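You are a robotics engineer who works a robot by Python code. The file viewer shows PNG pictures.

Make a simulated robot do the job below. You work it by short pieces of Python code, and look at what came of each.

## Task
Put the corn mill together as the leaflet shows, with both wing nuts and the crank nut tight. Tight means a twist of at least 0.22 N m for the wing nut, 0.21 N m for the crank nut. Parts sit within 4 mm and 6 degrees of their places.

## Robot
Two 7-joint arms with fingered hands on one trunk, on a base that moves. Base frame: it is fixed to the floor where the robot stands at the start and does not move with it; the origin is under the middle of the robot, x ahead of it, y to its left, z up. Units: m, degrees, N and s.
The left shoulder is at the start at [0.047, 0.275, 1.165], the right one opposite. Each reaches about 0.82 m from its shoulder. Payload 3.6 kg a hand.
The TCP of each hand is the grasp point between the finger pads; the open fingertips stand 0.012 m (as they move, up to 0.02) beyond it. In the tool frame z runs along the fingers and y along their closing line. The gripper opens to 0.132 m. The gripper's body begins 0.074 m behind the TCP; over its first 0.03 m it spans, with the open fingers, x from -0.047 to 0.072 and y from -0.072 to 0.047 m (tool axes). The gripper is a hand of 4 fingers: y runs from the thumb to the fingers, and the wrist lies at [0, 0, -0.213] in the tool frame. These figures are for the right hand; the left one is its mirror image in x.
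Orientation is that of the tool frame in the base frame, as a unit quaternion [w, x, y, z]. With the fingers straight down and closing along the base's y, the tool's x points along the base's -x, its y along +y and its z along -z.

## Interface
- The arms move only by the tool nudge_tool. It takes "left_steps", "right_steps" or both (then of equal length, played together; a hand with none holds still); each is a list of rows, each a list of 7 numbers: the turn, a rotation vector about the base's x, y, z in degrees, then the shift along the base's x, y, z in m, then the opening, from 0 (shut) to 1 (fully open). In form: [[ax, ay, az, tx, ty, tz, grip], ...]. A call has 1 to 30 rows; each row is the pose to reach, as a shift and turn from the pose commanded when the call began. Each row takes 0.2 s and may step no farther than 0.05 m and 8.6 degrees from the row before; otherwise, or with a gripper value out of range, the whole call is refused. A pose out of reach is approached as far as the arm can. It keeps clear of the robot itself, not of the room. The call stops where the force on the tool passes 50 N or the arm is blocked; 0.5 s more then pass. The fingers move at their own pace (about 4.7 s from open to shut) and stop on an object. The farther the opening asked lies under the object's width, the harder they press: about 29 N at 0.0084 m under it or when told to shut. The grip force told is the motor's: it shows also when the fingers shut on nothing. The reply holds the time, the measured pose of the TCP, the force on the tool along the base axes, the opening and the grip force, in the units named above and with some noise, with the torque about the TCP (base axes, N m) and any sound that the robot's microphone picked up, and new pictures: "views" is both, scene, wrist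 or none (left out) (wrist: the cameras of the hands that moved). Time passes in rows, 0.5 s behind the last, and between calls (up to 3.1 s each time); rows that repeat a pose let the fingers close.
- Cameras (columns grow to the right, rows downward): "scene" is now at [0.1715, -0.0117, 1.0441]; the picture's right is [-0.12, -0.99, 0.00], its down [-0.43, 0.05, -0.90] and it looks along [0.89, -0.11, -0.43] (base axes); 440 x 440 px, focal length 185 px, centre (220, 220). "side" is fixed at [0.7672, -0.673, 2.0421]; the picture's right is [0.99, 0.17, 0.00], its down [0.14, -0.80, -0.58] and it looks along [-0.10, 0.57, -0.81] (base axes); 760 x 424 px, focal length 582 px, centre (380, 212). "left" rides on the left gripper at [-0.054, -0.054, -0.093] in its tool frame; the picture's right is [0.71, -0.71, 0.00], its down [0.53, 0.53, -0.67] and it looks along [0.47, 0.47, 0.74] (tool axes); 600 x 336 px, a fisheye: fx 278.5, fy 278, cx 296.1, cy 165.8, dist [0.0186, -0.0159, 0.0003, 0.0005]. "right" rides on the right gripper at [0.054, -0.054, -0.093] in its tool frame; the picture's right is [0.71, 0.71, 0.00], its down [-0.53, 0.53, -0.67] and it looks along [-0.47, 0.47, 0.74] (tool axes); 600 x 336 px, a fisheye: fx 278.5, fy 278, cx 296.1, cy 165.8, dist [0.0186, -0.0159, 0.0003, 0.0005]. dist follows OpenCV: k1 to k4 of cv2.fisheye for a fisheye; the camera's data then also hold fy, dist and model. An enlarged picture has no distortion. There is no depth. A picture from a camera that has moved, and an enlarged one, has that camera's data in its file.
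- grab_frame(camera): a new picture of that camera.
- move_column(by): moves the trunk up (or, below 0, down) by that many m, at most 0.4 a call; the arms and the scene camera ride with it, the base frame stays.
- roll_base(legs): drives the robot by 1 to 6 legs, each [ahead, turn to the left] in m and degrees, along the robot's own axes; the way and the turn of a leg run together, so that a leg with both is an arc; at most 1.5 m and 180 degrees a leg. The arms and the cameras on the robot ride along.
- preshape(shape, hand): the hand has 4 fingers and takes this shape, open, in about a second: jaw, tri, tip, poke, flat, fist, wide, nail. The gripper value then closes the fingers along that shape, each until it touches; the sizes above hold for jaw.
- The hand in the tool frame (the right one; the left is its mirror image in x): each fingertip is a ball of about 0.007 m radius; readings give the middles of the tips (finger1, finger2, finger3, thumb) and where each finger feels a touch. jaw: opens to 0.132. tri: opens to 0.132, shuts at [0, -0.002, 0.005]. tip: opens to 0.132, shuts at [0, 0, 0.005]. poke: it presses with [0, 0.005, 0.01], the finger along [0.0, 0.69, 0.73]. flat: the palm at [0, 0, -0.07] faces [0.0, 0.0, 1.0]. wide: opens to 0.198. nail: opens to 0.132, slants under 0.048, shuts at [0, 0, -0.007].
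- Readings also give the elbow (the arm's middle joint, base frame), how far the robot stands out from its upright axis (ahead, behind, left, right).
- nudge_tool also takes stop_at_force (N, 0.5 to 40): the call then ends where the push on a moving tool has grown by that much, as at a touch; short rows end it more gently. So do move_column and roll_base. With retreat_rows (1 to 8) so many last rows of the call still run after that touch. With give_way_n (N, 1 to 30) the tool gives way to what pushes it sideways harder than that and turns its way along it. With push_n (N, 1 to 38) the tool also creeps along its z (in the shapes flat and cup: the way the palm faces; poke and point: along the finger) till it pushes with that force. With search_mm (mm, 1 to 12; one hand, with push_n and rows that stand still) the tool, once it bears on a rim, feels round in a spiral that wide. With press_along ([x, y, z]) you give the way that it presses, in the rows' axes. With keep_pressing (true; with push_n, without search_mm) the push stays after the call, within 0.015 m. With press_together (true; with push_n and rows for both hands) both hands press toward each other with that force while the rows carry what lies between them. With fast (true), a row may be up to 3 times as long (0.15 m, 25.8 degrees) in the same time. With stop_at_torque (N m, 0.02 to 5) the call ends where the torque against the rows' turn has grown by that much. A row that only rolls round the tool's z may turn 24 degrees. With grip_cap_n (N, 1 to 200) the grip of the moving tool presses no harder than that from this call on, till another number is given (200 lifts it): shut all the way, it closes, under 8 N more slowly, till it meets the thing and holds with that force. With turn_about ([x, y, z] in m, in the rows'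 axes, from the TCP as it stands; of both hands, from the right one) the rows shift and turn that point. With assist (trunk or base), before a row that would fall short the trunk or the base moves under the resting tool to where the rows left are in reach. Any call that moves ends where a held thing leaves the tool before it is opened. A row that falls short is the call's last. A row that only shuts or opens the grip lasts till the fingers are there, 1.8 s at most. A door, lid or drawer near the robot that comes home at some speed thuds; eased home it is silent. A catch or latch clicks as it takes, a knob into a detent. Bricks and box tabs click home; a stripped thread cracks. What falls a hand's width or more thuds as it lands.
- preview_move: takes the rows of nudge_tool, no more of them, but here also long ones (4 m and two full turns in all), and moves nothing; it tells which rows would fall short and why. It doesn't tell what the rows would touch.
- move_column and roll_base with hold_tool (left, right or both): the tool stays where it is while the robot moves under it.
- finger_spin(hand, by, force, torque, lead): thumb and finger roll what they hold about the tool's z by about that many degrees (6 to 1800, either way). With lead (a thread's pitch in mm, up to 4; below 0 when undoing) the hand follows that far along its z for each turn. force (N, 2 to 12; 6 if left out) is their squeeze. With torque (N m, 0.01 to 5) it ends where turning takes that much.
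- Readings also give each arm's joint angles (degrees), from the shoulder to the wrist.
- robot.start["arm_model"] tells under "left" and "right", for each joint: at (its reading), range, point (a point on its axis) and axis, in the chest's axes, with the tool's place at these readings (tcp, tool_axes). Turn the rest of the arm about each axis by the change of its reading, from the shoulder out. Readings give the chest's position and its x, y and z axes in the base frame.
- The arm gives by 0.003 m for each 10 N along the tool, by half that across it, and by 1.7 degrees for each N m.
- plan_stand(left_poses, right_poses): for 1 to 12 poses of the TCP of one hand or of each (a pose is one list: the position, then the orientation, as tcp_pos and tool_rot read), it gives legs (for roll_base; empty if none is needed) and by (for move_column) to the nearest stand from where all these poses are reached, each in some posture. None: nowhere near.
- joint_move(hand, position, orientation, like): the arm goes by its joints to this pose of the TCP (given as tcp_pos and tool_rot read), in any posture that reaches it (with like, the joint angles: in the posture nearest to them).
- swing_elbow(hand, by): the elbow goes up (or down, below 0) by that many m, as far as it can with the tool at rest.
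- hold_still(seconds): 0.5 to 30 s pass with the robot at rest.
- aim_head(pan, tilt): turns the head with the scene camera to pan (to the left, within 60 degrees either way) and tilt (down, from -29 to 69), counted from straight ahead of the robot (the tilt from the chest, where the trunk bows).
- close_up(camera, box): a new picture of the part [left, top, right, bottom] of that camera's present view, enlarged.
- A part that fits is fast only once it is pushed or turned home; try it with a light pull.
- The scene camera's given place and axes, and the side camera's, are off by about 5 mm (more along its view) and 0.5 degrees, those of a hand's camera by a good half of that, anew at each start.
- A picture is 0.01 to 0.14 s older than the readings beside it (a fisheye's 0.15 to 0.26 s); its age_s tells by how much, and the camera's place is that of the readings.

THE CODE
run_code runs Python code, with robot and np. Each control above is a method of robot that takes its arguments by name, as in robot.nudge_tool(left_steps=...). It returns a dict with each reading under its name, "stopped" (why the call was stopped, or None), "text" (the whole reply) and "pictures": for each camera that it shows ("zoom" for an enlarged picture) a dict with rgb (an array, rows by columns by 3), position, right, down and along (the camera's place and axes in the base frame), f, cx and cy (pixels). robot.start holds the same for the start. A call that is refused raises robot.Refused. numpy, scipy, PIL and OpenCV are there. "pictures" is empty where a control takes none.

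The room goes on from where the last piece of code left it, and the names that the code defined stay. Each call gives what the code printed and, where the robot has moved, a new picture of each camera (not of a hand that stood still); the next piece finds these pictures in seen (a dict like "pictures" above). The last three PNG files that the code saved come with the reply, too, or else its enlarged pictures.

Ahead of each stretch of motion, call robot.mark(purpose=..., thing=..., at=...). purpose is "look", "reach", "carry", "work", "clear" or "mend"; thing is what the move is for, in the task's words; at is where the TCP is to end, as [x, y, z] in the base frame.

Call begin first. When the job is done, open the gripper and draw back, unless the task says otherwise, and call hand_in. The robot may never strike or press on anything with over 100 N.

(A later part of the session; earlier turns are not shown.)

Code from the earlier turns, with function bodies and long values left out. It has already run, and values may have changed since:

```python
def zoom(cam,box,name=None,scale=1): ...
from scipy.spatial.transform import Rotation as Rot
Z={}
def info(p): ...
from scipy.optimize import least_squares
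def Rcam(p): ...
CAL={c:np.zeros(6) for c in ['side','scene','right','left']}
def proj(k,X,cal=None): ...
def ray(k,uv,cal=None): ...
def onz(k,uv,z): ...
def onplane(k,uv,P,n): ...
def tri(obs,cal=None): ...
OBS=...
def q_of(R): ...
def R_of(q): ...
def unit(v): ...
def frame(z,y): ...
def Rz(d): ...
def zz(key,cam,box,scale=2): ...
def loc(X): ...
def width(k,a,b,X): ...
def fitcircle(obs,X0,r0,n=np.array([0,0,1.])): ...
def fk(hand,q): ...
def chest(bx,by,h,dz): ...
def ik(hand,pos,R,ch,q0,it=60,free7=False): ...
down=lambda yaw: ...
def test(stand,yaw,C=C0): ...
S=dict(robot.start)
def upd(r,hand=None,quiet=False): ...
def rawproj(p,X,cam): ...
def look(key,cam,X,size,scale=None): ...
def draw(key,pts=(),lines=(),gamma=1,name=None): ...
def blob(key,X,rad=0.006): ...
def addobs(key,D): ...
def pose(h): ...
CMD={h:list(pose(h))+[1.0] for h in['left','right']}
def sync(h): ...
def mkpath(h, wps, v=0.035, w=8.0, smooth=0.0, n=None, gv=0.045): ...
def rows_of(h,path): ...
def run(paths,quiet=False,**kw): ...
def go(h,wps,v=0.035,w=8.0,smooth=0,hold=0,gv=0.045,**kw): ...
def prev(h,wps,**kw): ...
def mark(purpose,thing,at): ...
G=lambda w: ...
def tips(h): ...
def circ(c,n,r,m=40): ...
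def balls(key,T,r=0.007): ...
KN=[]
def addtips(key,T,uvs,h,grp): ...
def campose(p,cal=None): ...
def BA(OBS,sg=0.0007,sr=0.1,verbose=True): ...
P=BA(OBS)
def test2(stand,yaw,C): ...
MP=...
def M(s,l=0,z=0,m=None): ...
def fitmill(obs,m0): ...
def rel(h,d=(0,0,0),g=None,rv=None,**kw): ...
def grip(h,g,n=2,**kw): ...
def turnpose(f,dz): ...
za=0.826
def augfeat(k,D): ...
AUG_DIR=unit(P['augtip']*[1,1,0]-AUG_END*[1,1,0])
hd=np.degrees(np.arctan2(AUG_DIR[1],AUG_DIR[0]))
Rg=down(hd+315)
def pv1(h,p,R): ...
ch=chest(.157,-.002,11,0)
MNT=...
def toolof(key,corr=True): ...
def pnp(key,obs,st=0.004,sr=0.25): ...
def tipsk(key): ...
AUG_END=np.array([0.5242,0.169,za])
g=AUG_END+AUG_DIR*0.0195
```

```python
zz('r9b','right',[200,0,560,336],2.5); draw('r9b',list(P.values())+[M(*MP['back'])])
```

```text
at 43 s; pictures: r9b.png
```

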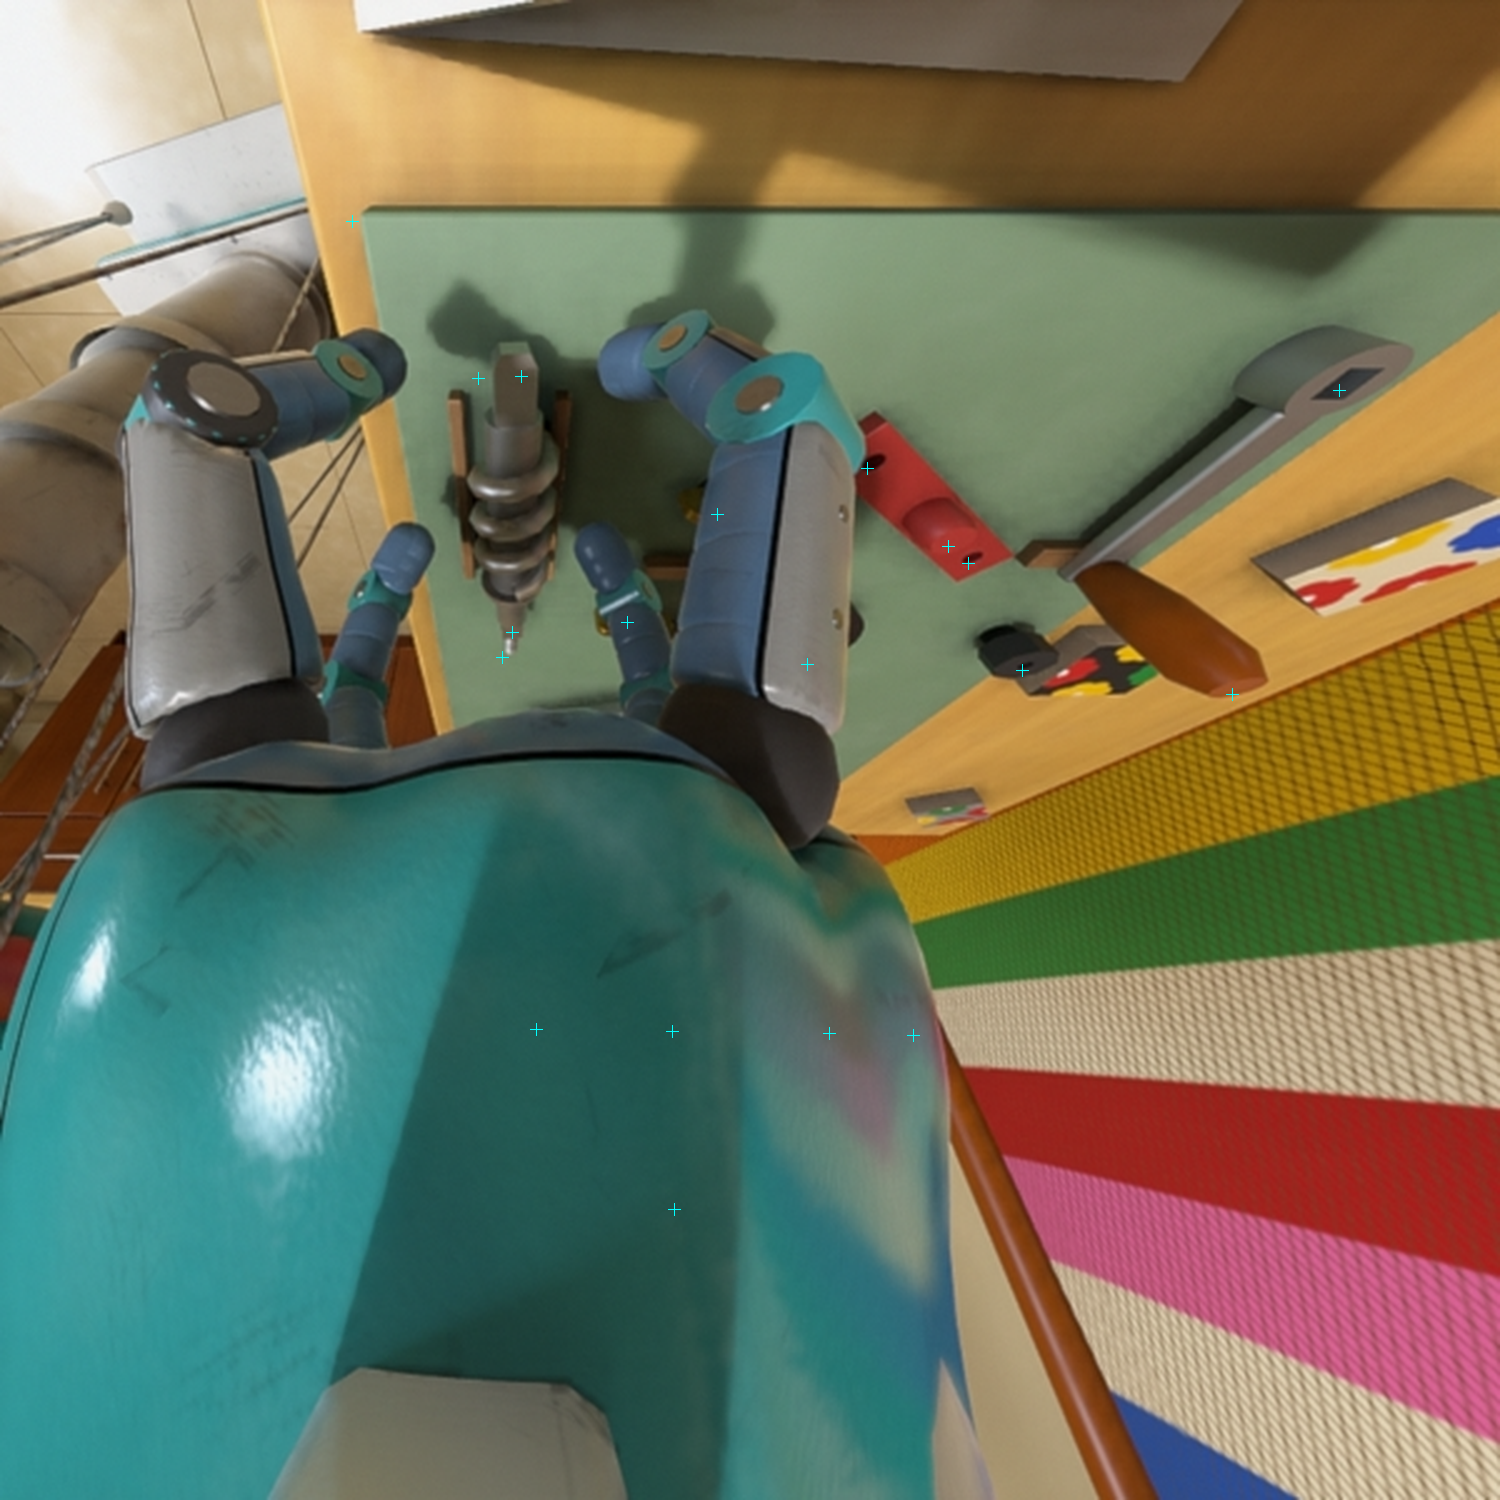

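```python
addobs('r9',dict(sqend_near=(591,320),sqend_far=(693,318),augtip=(630,985)))
addobs('r9b',dict(matNL=(363,212),barA=(875,463),barB=(972,558),hub=(1347,383),handle=(1237,688),cnut=(1026,663)))
addobs('c9',dict(barA=(697,287),barB=(925,177),w1=(716,393),w2=(999,477),hub=(707,75),matFL=(641,57),matNL=(20,806),augtip=(1072,669)))
addobs('r7',dict(barA=(221,402),barB=(168,219),w1=(313,463),w2=(435,453),disc=(342,277)))
addobs('r8',dict(barA=(288,865),w1=(429,862),augtip=(738,738),matNL=(661,1066)))
for k,gname in dict(r9='g9',r9b='g9',c9='h9',r7='g7',r8='g8').items(): Z[k]['grp']=gname
def addtips(key,hk,ft,uvs):
    p,R=toolof(hk,False); T=np.array([p+R@np.array(t) for t in ft]); pr=proj(key,T)
    for uv in uvs:
        i=np.argmin(np.linalg.norm(pr-uv,axis=1)); KN.append((key,T[i].copy(),np.array(uv),Z[hk]['cam'],Z[hk]['grp'],R[:,2],np.array(Z[hk]['position']),unit(T[i]-p-R[:,2]*ft[i][2])))
KN.clear()
ft66=[[.0393,0,.005],[0,.0393,.005],[-.0393,0,.005],[0,-.0393,.005]]
addtips('c3','r3',ft66,[(186,565),(364,630),(675,572),(957,613)])
addtips('r3','r3',ft66,[(302,346),(886,347),(396,750),(815,755)])
addtips('r9','r9',ft66,[(300,305),(917,308),(392,736),(835,738)])
addtips('c9','r9',ft66,[(90,607),(272,397),(551,418),(411,639)])
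def BA(OBS,verbose=True):
    names=[n for n in OBS if len(OBS[n])>1]; X0=np.array([tri(OBS[n])[0] for n in names])
    keys=sorted({k for n in names for k in OBS[n]}|{k[0] for k in KN})
    grps=sorted({Z[k]['grp'] for k in keys if 'grp' in Z[k]}); cams=['side','scene','right','left']+grps
    sig={'side':[.004,.004,.007]+[np.radians(.4)]*3,'scene':[.004,.004,.007]+[np.radians(.4)]*3,'right':[.002,.002,.003]+[np.radians(.25)]*3,'left':[.002,.002,.003]+[np.radians(.25)]*3}
    for g in grps: sig[g]=[.0025]*3+[np.radians(.2)]*3 if g[0]=='g' else [.0007]*3+[np.radians(.1)]*3; CAL.setdefault(g,np.zeros(6))
    byk={k:([i for i,n in enumerate(names) if k in OBS[n]],np.array([OBS[n][k] for n in names if k in OBS[n]])) for k in keys}
    nc=6*len(cams)
    def f(x):
        cal={c:x[6*i:6*i+6] for i,c in enumerate(cams)}; X=x[nc+2:].reshape(-1,3)
        r=[cal[c]/sig[c] for c in cams]+[x[nc:nc+2]/0.001]
        for k,(I,uv) in byk.items():
            if not I: continue
            p=Z[k]; d=(X[I]-p['position'])@p['along']
            r.append(((proj(k,X[I],cal)-uv)/p['scale']/p['f']*d[:,None]/np.hypot(0.0003,1.0*d[:,None]/p['scale']/p['f'])).ravel())
        for k,Xk,uv,h,g,zt,o,rad in KN:
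            p=Z[k]; d=(Xk-p['position'])@p['along']
            Xt=o+cal[g][:3]+Rot.from_rotvec(cal[g][3:]).apply(Xk+zt*x[nc]+rad*x[nc+1]-o)
            r.append((proj(k,Xt,cal)-uv)/p['scale']/p['f']*d/0.0005)
        return np.concatenate(r)
    s=least_squares(f,np.r_[np.concatenate([CAL[c] for c in cams]),0,0,X0.ravel()],x_scale=0.001,loss='soft_l1')
    for i,c in enumerate(cams): CAL[c]=s.x[6*i:6*i+6]
    if verbose:
        for c in cams: print(c,np.round(CAL[c][:3]*1000,1),np.round(np.degrees(CAL[c][3:]),2))
        print('tipoff',s.x[nc:nc+2]*1000,'cost',s.cost,'tip res',np.round(s.fun[-2*len(KN):]*.5,1))
    return {n:P for n,P in zip(names,s.x[nc+2:].reshape(-1,3))}
P=BA(OBS)
for n,o in OBS.items(): print(n,*tri(o))
print(toolof('r9')[0],CMD['right'][0])
```

```text
side [1.  0.2 0.5] [-0.07  0.24  0.04]
scene [ 3.1 -0.6 -0.4] [-0.02  0.21 -0.18]
right [1.6 0.9 2.8] [ 0.1  -0.16 -0.06]
left [ 2.9  1.2 -1.6] [-0.3   0.21  0.19]
g0 [ 0.6 -0.  -0.1] [-0.03 -0.02 -0.01]
g1 [ 1.2 -0.2  0.4] [ 0.04  0.   -0.01]
g2 [ 2.3  0.1 -3. ] [ 0.13 -0.02  0.07]
g7 [ 0.6  0.4 -0.8] [-0.03  0.02 -0.05]
g8 [ 0.5 -1.  -0.3] [-0.07 -0.36 -0.14]
g9 [-2.4  0.6 -0.4] [-0.06 -0.16  0.13]
h0 [0.6 0.1 0.2] [-0.    0.01 -0.01]
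h1 [-0.2 -0.2  0.1] [0.01 0.03 0.02]
h9 [-0.4  0.2 -0.1] [-0.02 -0.04 -0.01]
tipoff [0.5479 1.6174] cost 58.11954039450694 tip res [ 0.6  0.7 -0.4 -0.4  0.2 -0.7  0.3  0.4  0.4  0.3  0.5  0.2 -0.9  0.3
 -0.  -0.3  0.1  0.5 -0.   0.2 -0.3 -0.3  0.2 -0.5 -1.1  0.  -0.   0.2
 -0.3  0.3  0.3 -0.2]
barA [0.6533 0.124  0.8178] [0.1, 0.3, 0.3, 0.1, 0.1, 0.1, 0.2, 0.1, 0.5, 0.3, 0.5, 0.2]
barB [0.7199 0.0726 0.8176] [0.2, 0.1, 0.1, 0.1, 0.1, 0.2, 0.2, 0.1, 0.7, 0.2, 0.2]
boss [0.687  0.0983 0.8313] [0.1, 0.4, 0.1, 0.5]
w1 [0.6055 0.1054 0.8199] [0.0, 0.4, 0.2, 0.1, 0.2, 0.7, 0.2, 0.3, 0.2, 0.5]
w2 [0.5817 0.0355 0.8199] [0.2, 0.2, 0.2, 0.2, 0.2, 0.2, 0.3, 0.2, 0.2]
hub [0.771  0.1543 0.8235] [0.1, 0.0, 0.1, 0.1, 0.1, 0.2, 0.5]
handle [0.7682 0.069  0.8737] [0.2, 0.3, 0.1, 0.3, 0.3]
cnut [0.782  0.0032 0.8282] [0.4, 0.2, 0.1, 0.3, 0.4]
disc [0.6714 0.0123 0.8296] [0.2, 0.2, 0.2, 0.2, 0.3, 0.1]
matNL [0.4873 0.2014 0.809 ] [0.7, 0.8, 0.8, 0.4, 0.5, 2.3]
matFL [0.8164 0.1925 0.8084] [0.1, 0.5, 0.1, 0.1, 0.2, 0.5]
augtip [0.5218 0.0157 0.8262] [0.2, 0.2, 0.3, 1.1, 0.4, 0.5, 0.4, 1.0]
neck [ 0.5869 -0.0981  0.9958] [0.1, 0.1, 0.1, 0.2, 0.4, 0.1]
studL [ 0.6806 -0.0511  0.9502] [0.0, 0.1, 0.2]
studR [ 0.6847 -0.1352  0.9503] [0.1, 0.1, 0.2]
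back [ 0.5353 -0.1003  0.9499] [0.1, 0.1, 0.1]
sqend_near [0.5204 0.1681 0.8317] [0.7, 0.2, 0.4, 0.3, 0.4]
sqend_far [0.5322 0.1681 0.8314] [0.4, 0.2, 0.5, 0.7, 0.4]
bsq0_far [0.5271 0.0443 0.8304] [0.3, 0.2, 0.3, 0.3, 0.1]
[0.5228 0.1504 0.8587] [0.5257 0.1495 0.86  ]
at 43 s; pictures: none, as the robot has not moved
```

```python
ZA=0.9501
MILL=fitmill([('s8','studL',(1040,535)),('s8','studR',(557,600)),('s8','postL',(1024,416)),('s8','postR',(546,483)),('s8','bore',(771,336)),('c8','back',(153,583)),('c8','neck',(487,232)),('r8','neck',(583,549))],[.605,-.113,-72])
p=CMD['right'][0]
r=go('right',[(p+[.0031,.0017,-.014],None,None),(p+[.0031,.0017,-.028],None,G(.062))],v=0.008,stop_at_force=6)
if not r['stopped']: grip('right',0)
look('r10','right',g+AUG_DIR*.02,0.12); look('c10','scene',g+AUG_DIR*.05+[0,0,.0],0.2);
```

```text
mill [  0.6071  -0.1138 -71.8936] [-0.  -0.6  0.2 -0.  -0.4  0.1 -0.2 -0.  -0.4 -0.3  0.7  0.2  0.1  0.4
 -1.1 -0.2]
right joints allow a turn about the tool's z of: [220.0, -130.0]
right pos [0.5279, 0.1514, 0.8317] rot [0.001, 0.929, 0.37, -0.003] F [-0.3, -0.8, -0.2] T [0.01, -0.01, -0.01] w 0.063 gf 0.1 q [84.6, 4.2, -81.1, 72.2, -98.0, 80.7, -37.6] elbow [0.5285, -0.1317, 1.0965] {"right joints allow a turn about the tool's z of": [220.0, -130.0]}
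right joints allow a turn about the tool's z of: [220.0, -130.0]
right pos [0.528, 0.1512, 0.8313] rot [0.001, 0.93, 0.368, -0.003] F [0.1, -0.2, 0.3] T [-0.02, 0.01, -0.16] w 0.0313 gf 29.1 q [84.6, 4.2, -81.2, 72.2, -98.0, 80.8, -37.4] elbow [0.5293, -0.1315, 1.0986] {'right_mean force': [-0.07, -0.11, 0.04], 'right_touch': [[0.0084, -0.0016, 0.0028], [-0.0042, 0.0262, 0.0111], [-0.0371, 0.0042, 0.0134], [0.0017, -0.0141, 0.0043]], "right joints allow a turn about the tool's z of": [220.0, -130.0]}
tips [[0.0099, -0.0005, 0.0026], [0.0001, 0.0278, 0.0052], [-0.0371, 0.0003, 0.0044], [0.0002, -0.0156, 0.0034]]
at 48 s; pictures: scene, right, side, r10.png, c10.png
```

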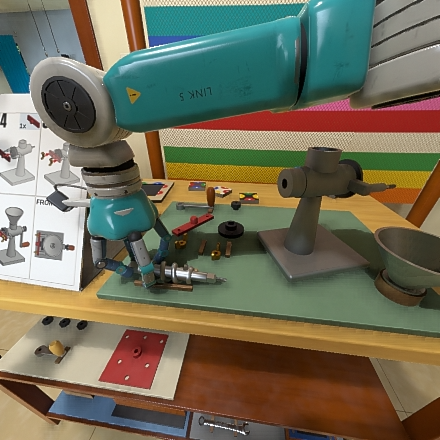

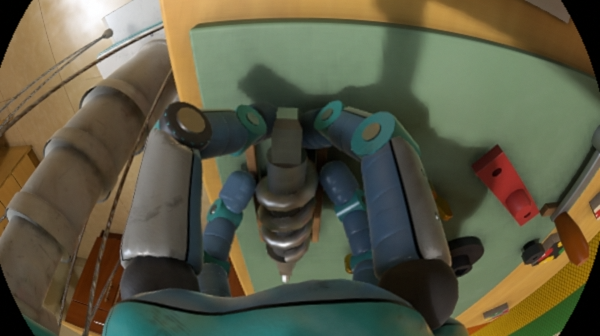

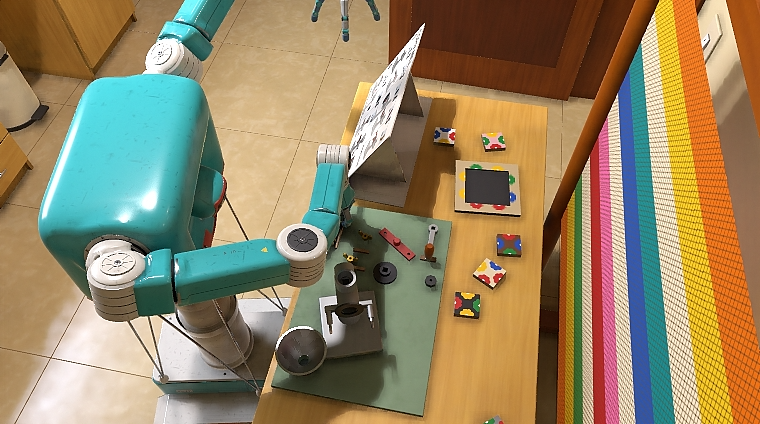

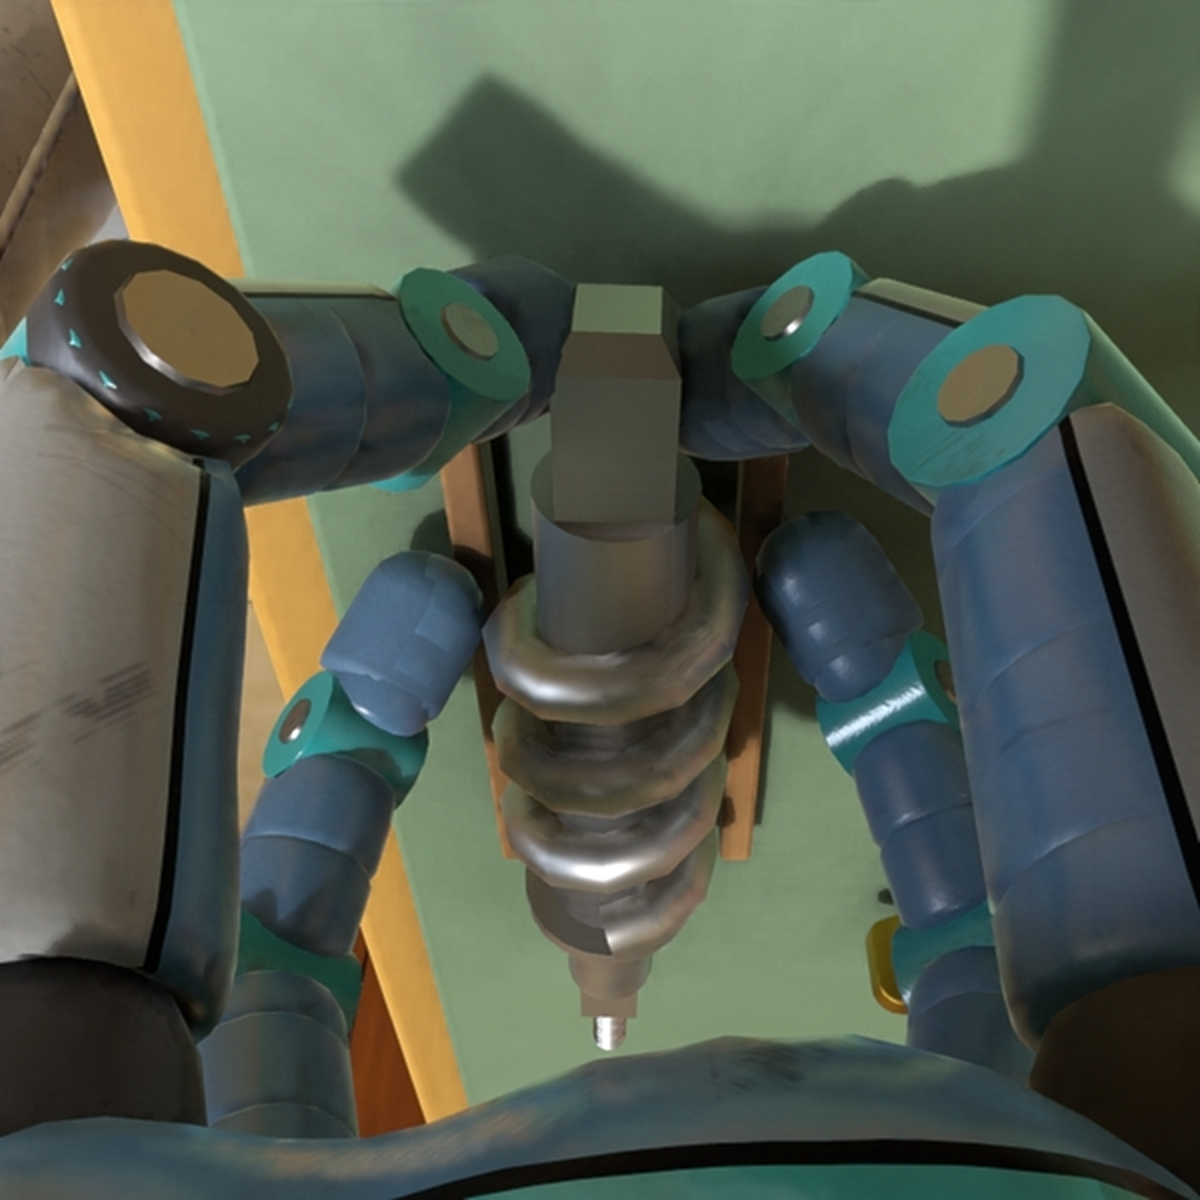

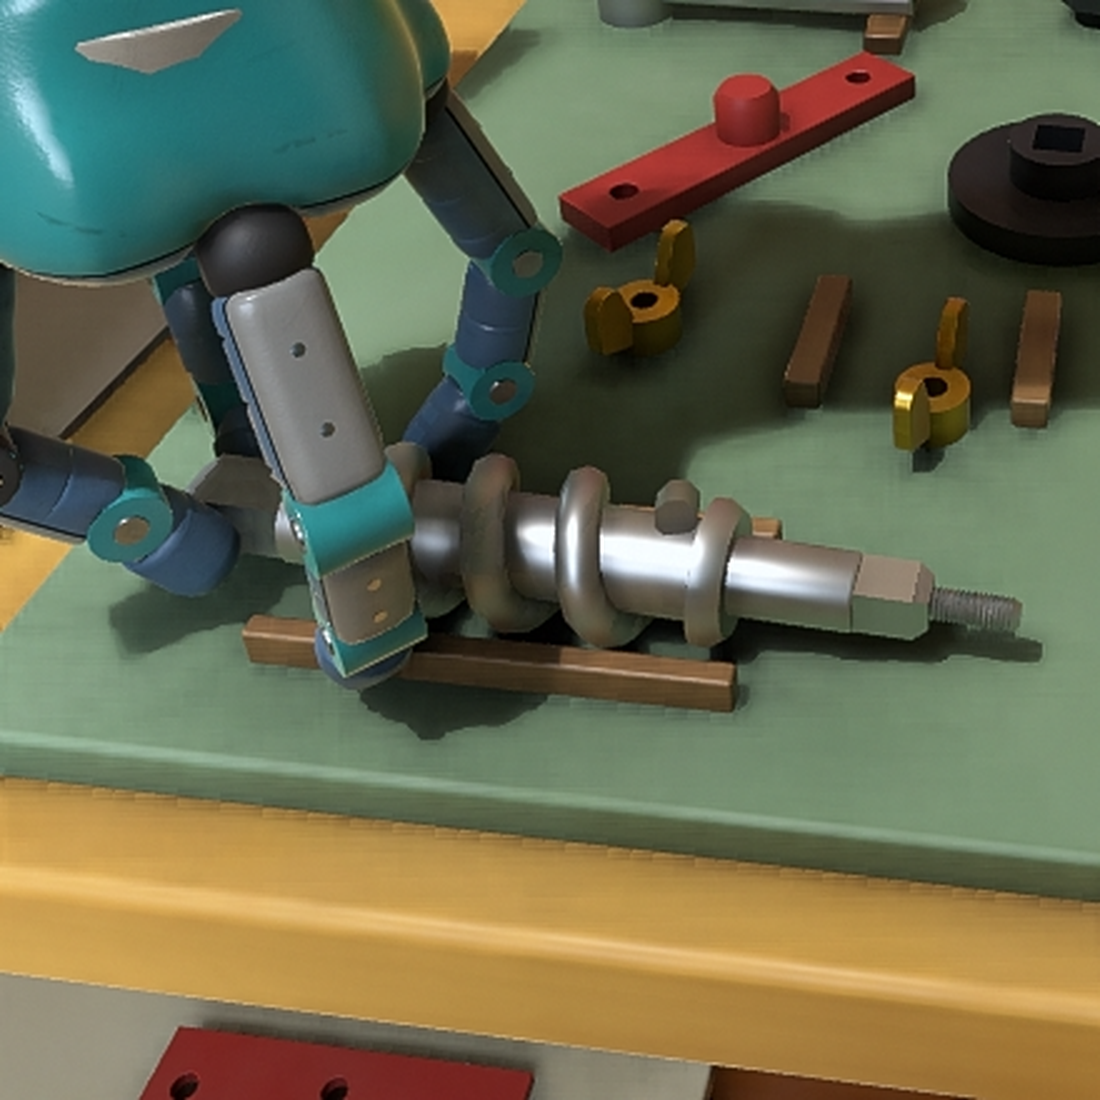

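```python
r=rel('right',[0,0,.004],v=0.002,hold=4); print(S['right_fingertips'])
look('r10','right',g+AUG_DIR*.02,0.12); look('c10','scene',g+AUG_DIR*.05+[0,0,.0],0.2);
```

```text
right joints allow a turn about the tool's z of: [210.0, -130.0]
right pos [0.5278, 0.1511, 0.8317] rot [-0.002, 0.929, 0.369, 0.0] F [1.1, -2.3, -9.6] T [0.17, 0.03, -0.13] w 0.0315 gf 28.8 q [84.5, 4.6, -81.2, 73.1, -98.4, 80.3, -37.0] elbow [0.5269, -0.1357, 1.0974] {'right_mean force': [0.15, -2.79, -9.49], 'right_touch': [[0.0085, -0.0026, 0.0032], [-0.0046, 0.0271, 0.0134], [-0.0375, 0.0041, 0.0128], [0.0021, -0.0135, 0.0044]], "right joints allow a turn about the tool's z of": [210.0, -130.0]}
[[0.0099, -0.0005, 0.0026], [0.0001, 0.0278, 0.0052], [-0.0371, 0.0003, 0.0044], [0.0002, -0.0156, 0.0034]]
at 49 s; pictures: scene, side, r10.png, c10.png
```

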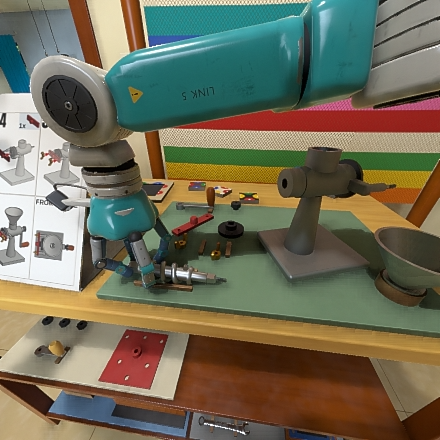

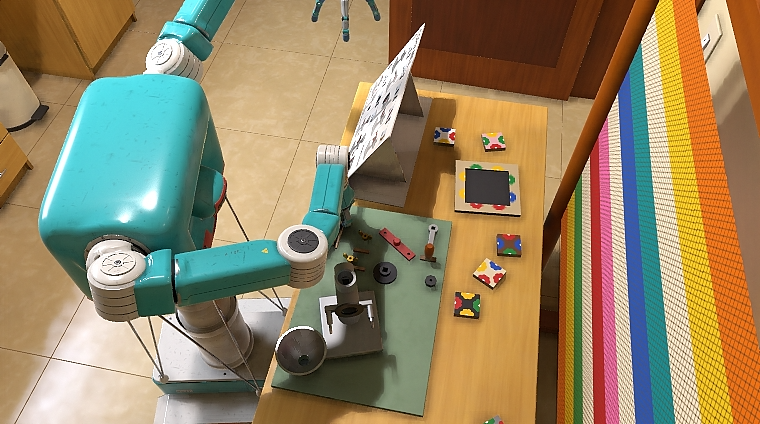

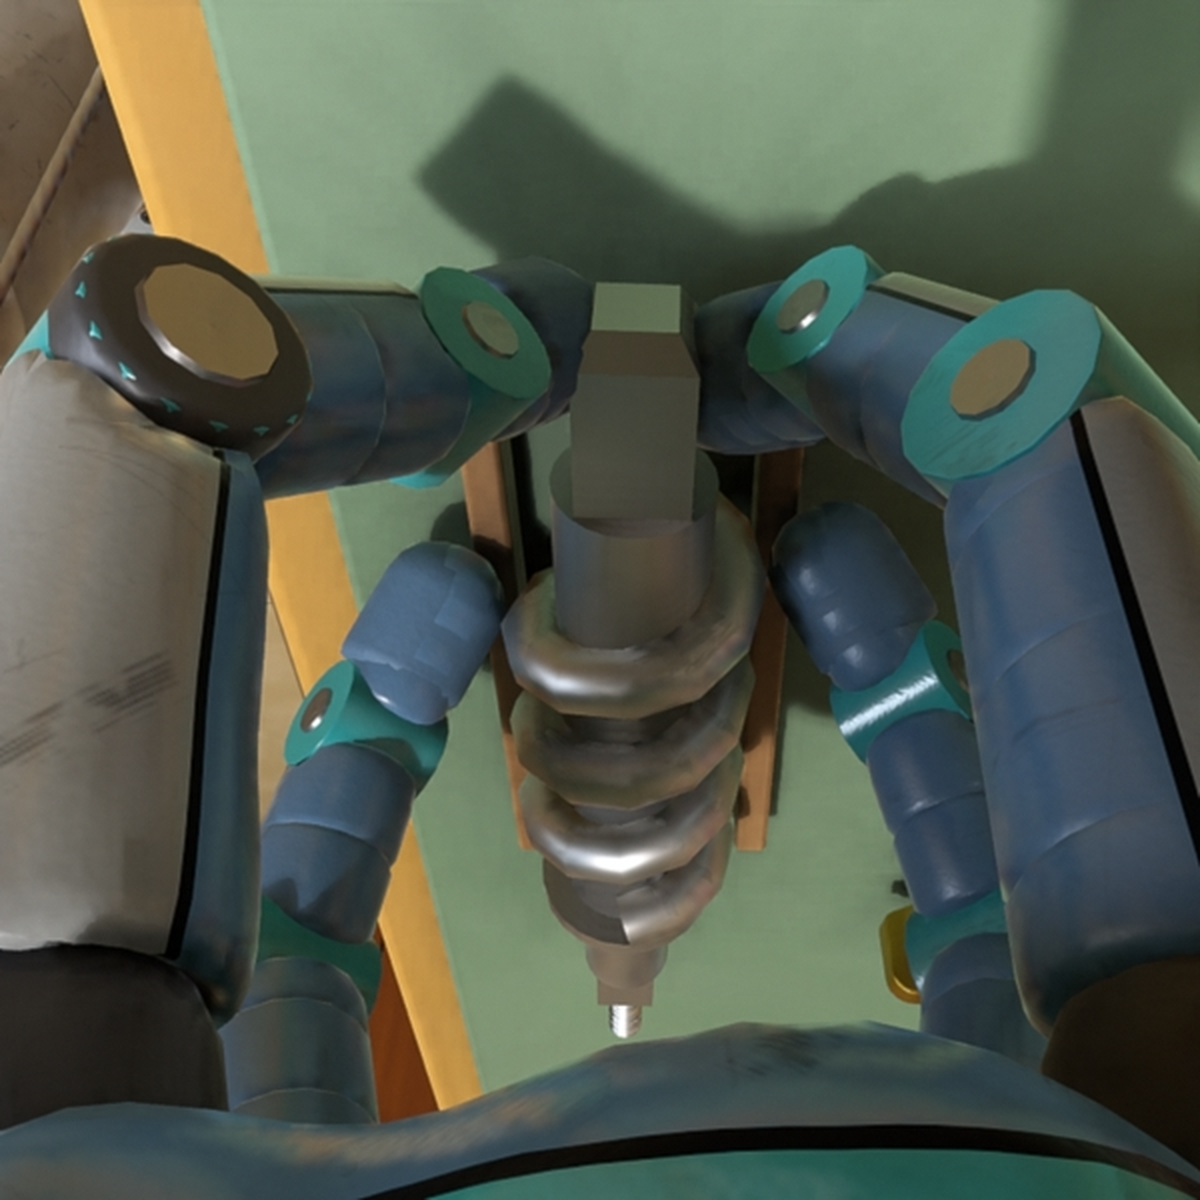

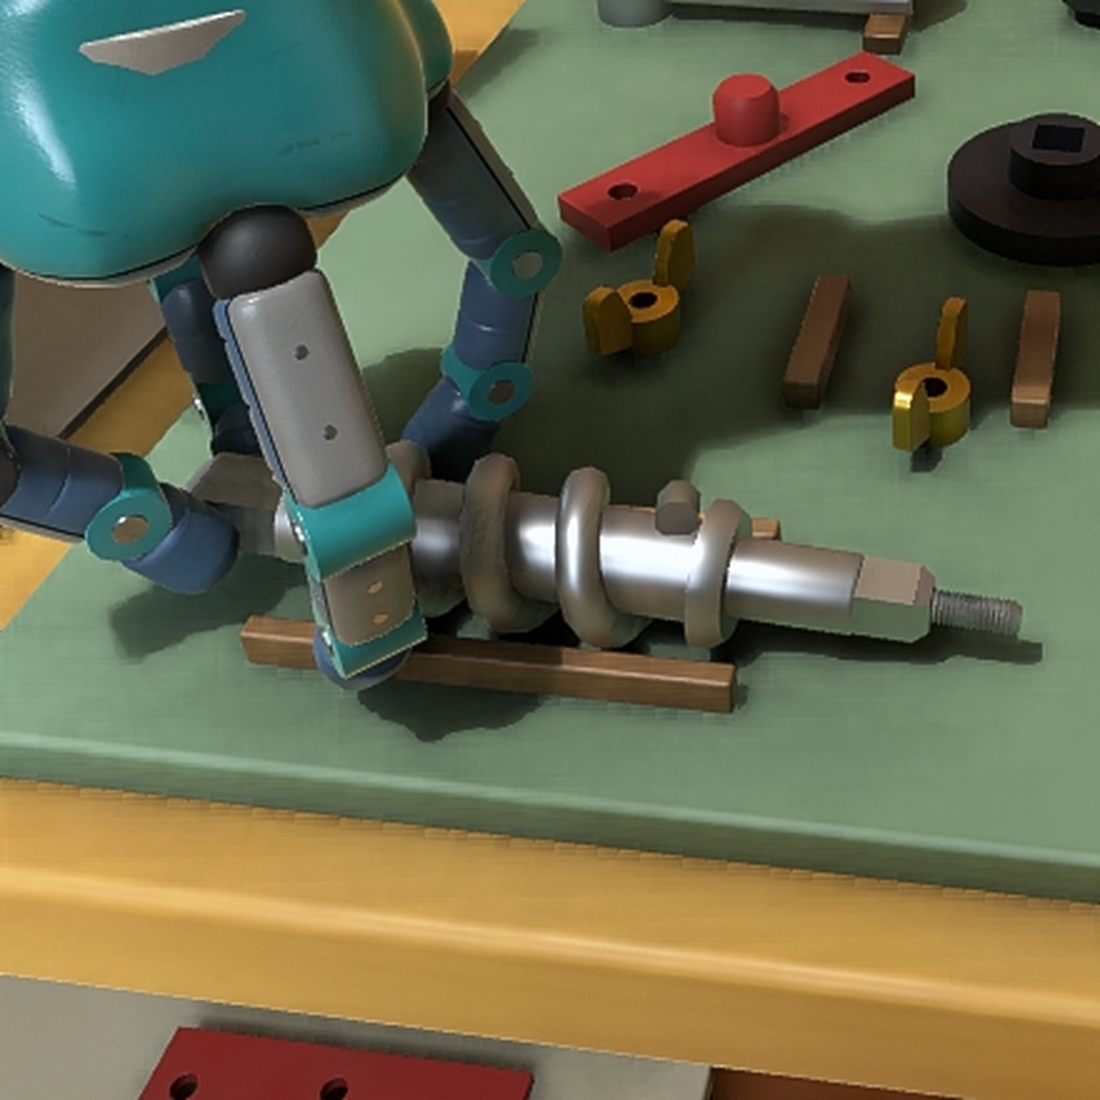

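```python
mark('mend','auger',CMD['right'][0])
grip('right',G(.066),1)
grip('right',0,2)
look('r10','right',g+AUG_DIR*.02,0.12); look('c10','scene',g+AUG_DIR*.05+[0,0,.0],0.2);
```

```text
right joints allow a turn about the tool's z of: [210.0, -130.0]
right pos [0.528, 0.1515, 0.8318] rot [-0.004, 0.929, 0.37, 0.001] F [0.3, -0.4, -0.4] T [-0.01, 0.0, -0.01] w 0.0686 gf 0.0 q [84.6, 4.6, -81.1, 73.1, -98.3, 80.3, -37.1] elbow [0.5269, -0.1352, 1.0977] {'right_mean force': [0.5, -0.16, -0.84], "right joints allow a turn about the tool's z of": [210.0, -130.0]}
tips [[0.0402, 0.0, 0.0051], [0.0, 0.04, 0.0054], [-0.0438, 0.001, 0.0046], [-0.0007, -0.0399, 0.0051]]
right joints allow a turn about the tool's z of: [210.0, -130.0]
right pos [0.5278, 0.1514, 0.8314] rot [-0.004, 0.93, 0.367, -0.001] F [0.2, -0.8, 0.2] T [0.01, 0.01, -0.17] w 0.0322 gf 29.2 q [84.5, 4.6, -81.1, 73.0, -98.3, 80.4, -36.9] elbow [0.5311, -0.1355, 1.0957] {'right_mean force': [-0.39, 0.06, 0.27], 'right_touch': [[0.0081, -0.0023, 0.0033], [-0.0039, 0.0279, 0.0119], [-0.0356, 0.0041, 0.0129], [0.0019, -0.0124, 0.0037]], "right joints allow a turn about the tool's z of": [210.0, -130.0]}
tips [[0.0098, -0.0007, 0.0029], [0.0002, 0.0291, 0.0055], [-0.036, 0.0001, 0.0066], [-0.0003, -0.0162, 0.0045]]
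at 54 s; pictures: scene, side, r10.png, c10.png
```

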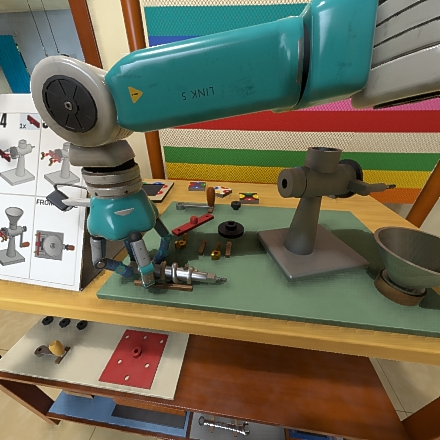

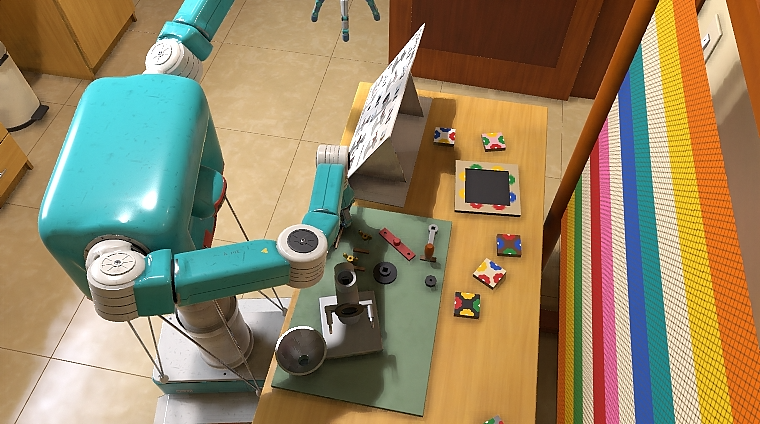

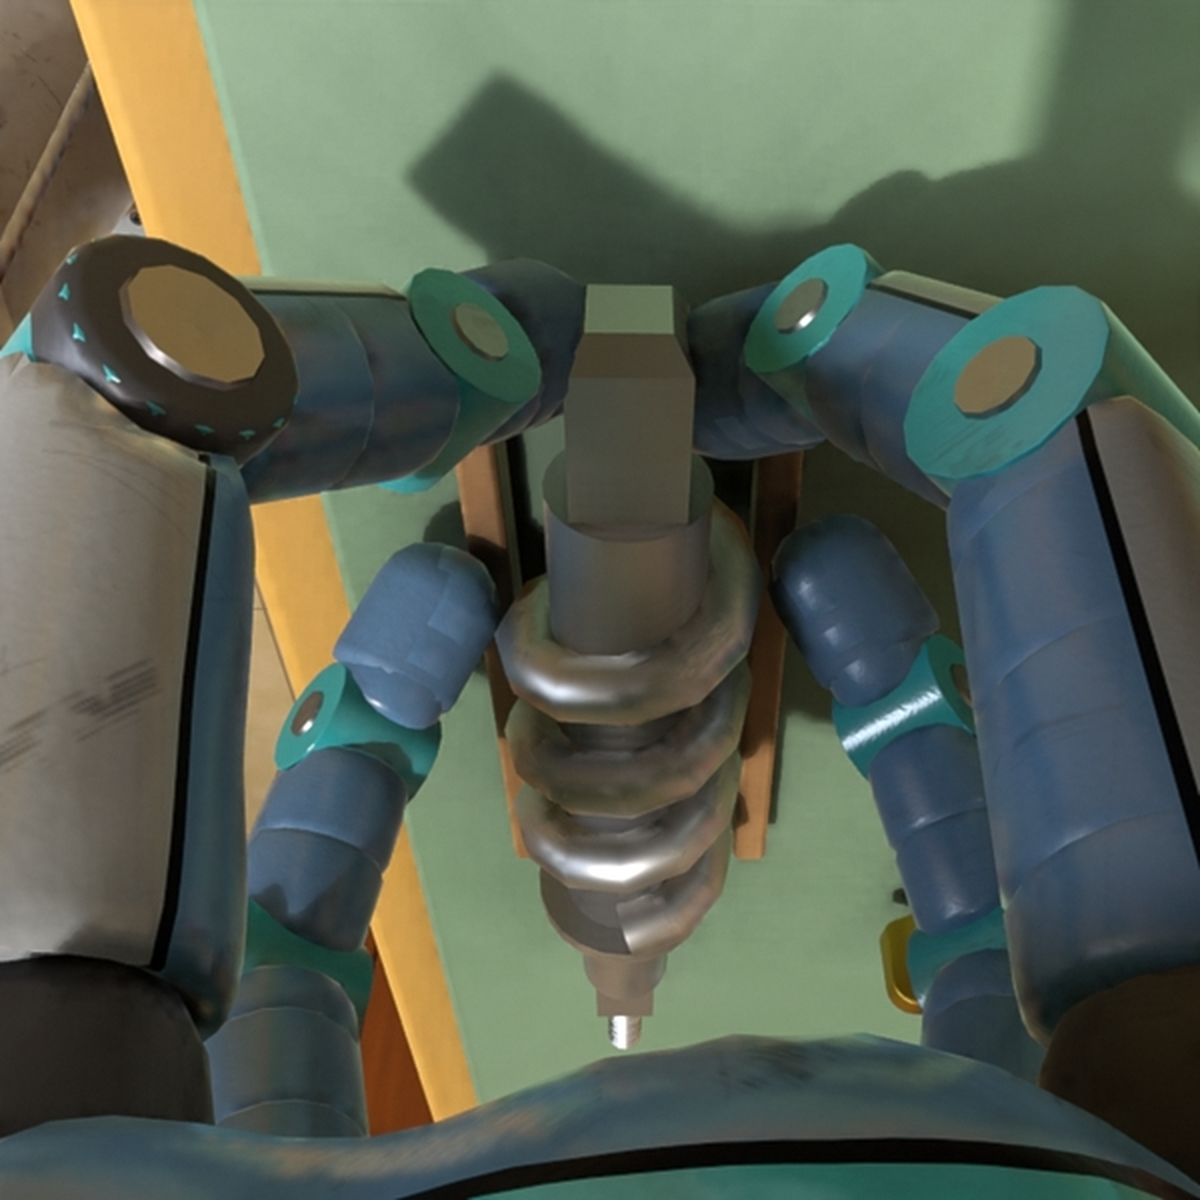

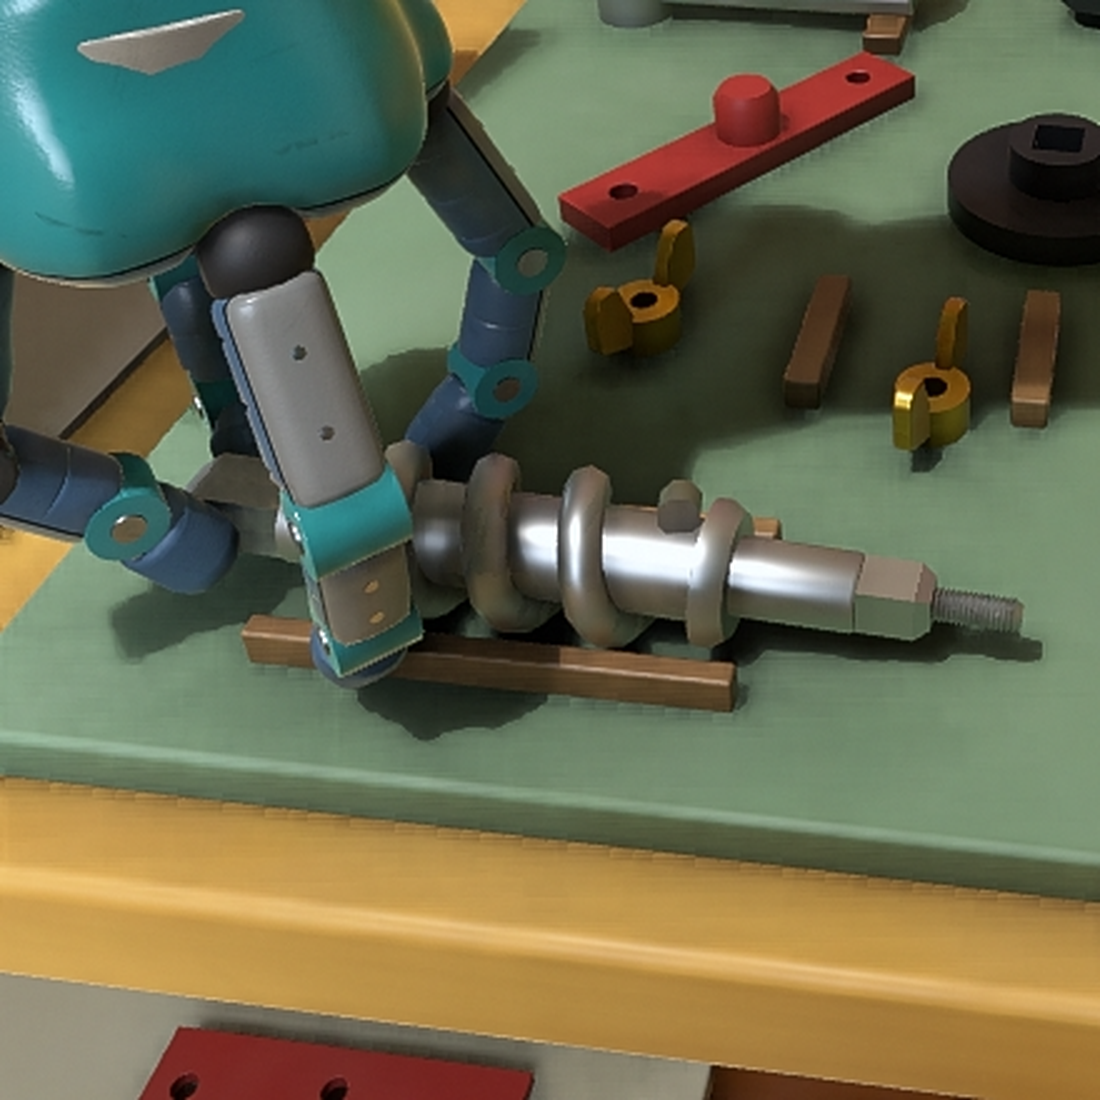

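```python
grip('right',G(.068),1,quiet=True); sync('right')
p=CMD['right'][0]
r=go('right',[(p+[0,-.0005,.0032],Rg,None)])
if S['right_tcp_pos'][2]>0.8338: grip('right',0,2)
look('r10','right',g+AUG_DIR*.02,0.12); look('c10','scene',g+AUG_DIR*.05+[0,0,.0],0.2);
```

```text
tips [[0.0412, -0.0009, 0.0064], [0.0, 0.0404, 0.0048], [-0.0438, -0.0003, 0.0047], [-0.0003, -0.0412, 0.0053]]
right joints allow a turn about the tool's z of: [210.0, -130.0]
right pos [0.5287, 0.1522, 0.8384] rot [0.001, 0.928, 0.373, -0.001] F [0.4, 0.0, 1.3] T [0.0, -0.01, 0.04] w 0.0689 gf 0.1 q [85.3, 4.5, -80.7, 72.8, -97.6, 81.3, -37.8] elbow [0.5328, -0.1338, 1.0991] {"right joints allow a turn about the tool's z of": [210.0, -130.0]}
right joints allow a turn about the tool's z of: [210.0, -130.0]
right pos [0.5295, 0.1518, 0.8381] rot [0.001, 0.928, 0.373, -0.001] F [0.1, 1.4, 0.9] T [0.0, 0.01, 0.02] w 0.0214 gf 20.1 q [85.4, 4.5, -80.7, 72.8, -97.5, 81.3, -37.7] elbow [0.5301, -0.1354, 1.1027] {'right_mean force': [-0.31, 0.48, 0.48], 'right_touch': [[0.0106, -0.0035, 0.0105], [-0.0036, 0.0233, 0.0107], [-0.0178, 0.0033, 0.0119], [0.0032, -0.0121, 0.0072]], "right joints allow a turn about the tool's z of": [210.0, -130.0]}
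tips [[0.013, -0.001, 0.0037], [0.0004, 0.0238, 0.0052], [-0.0198, -0.0008, 0.005], [0.0007, -0.0129, 0.0056]]
at 59 s; pictures: scene, right, side, r10.png, c10.png
```

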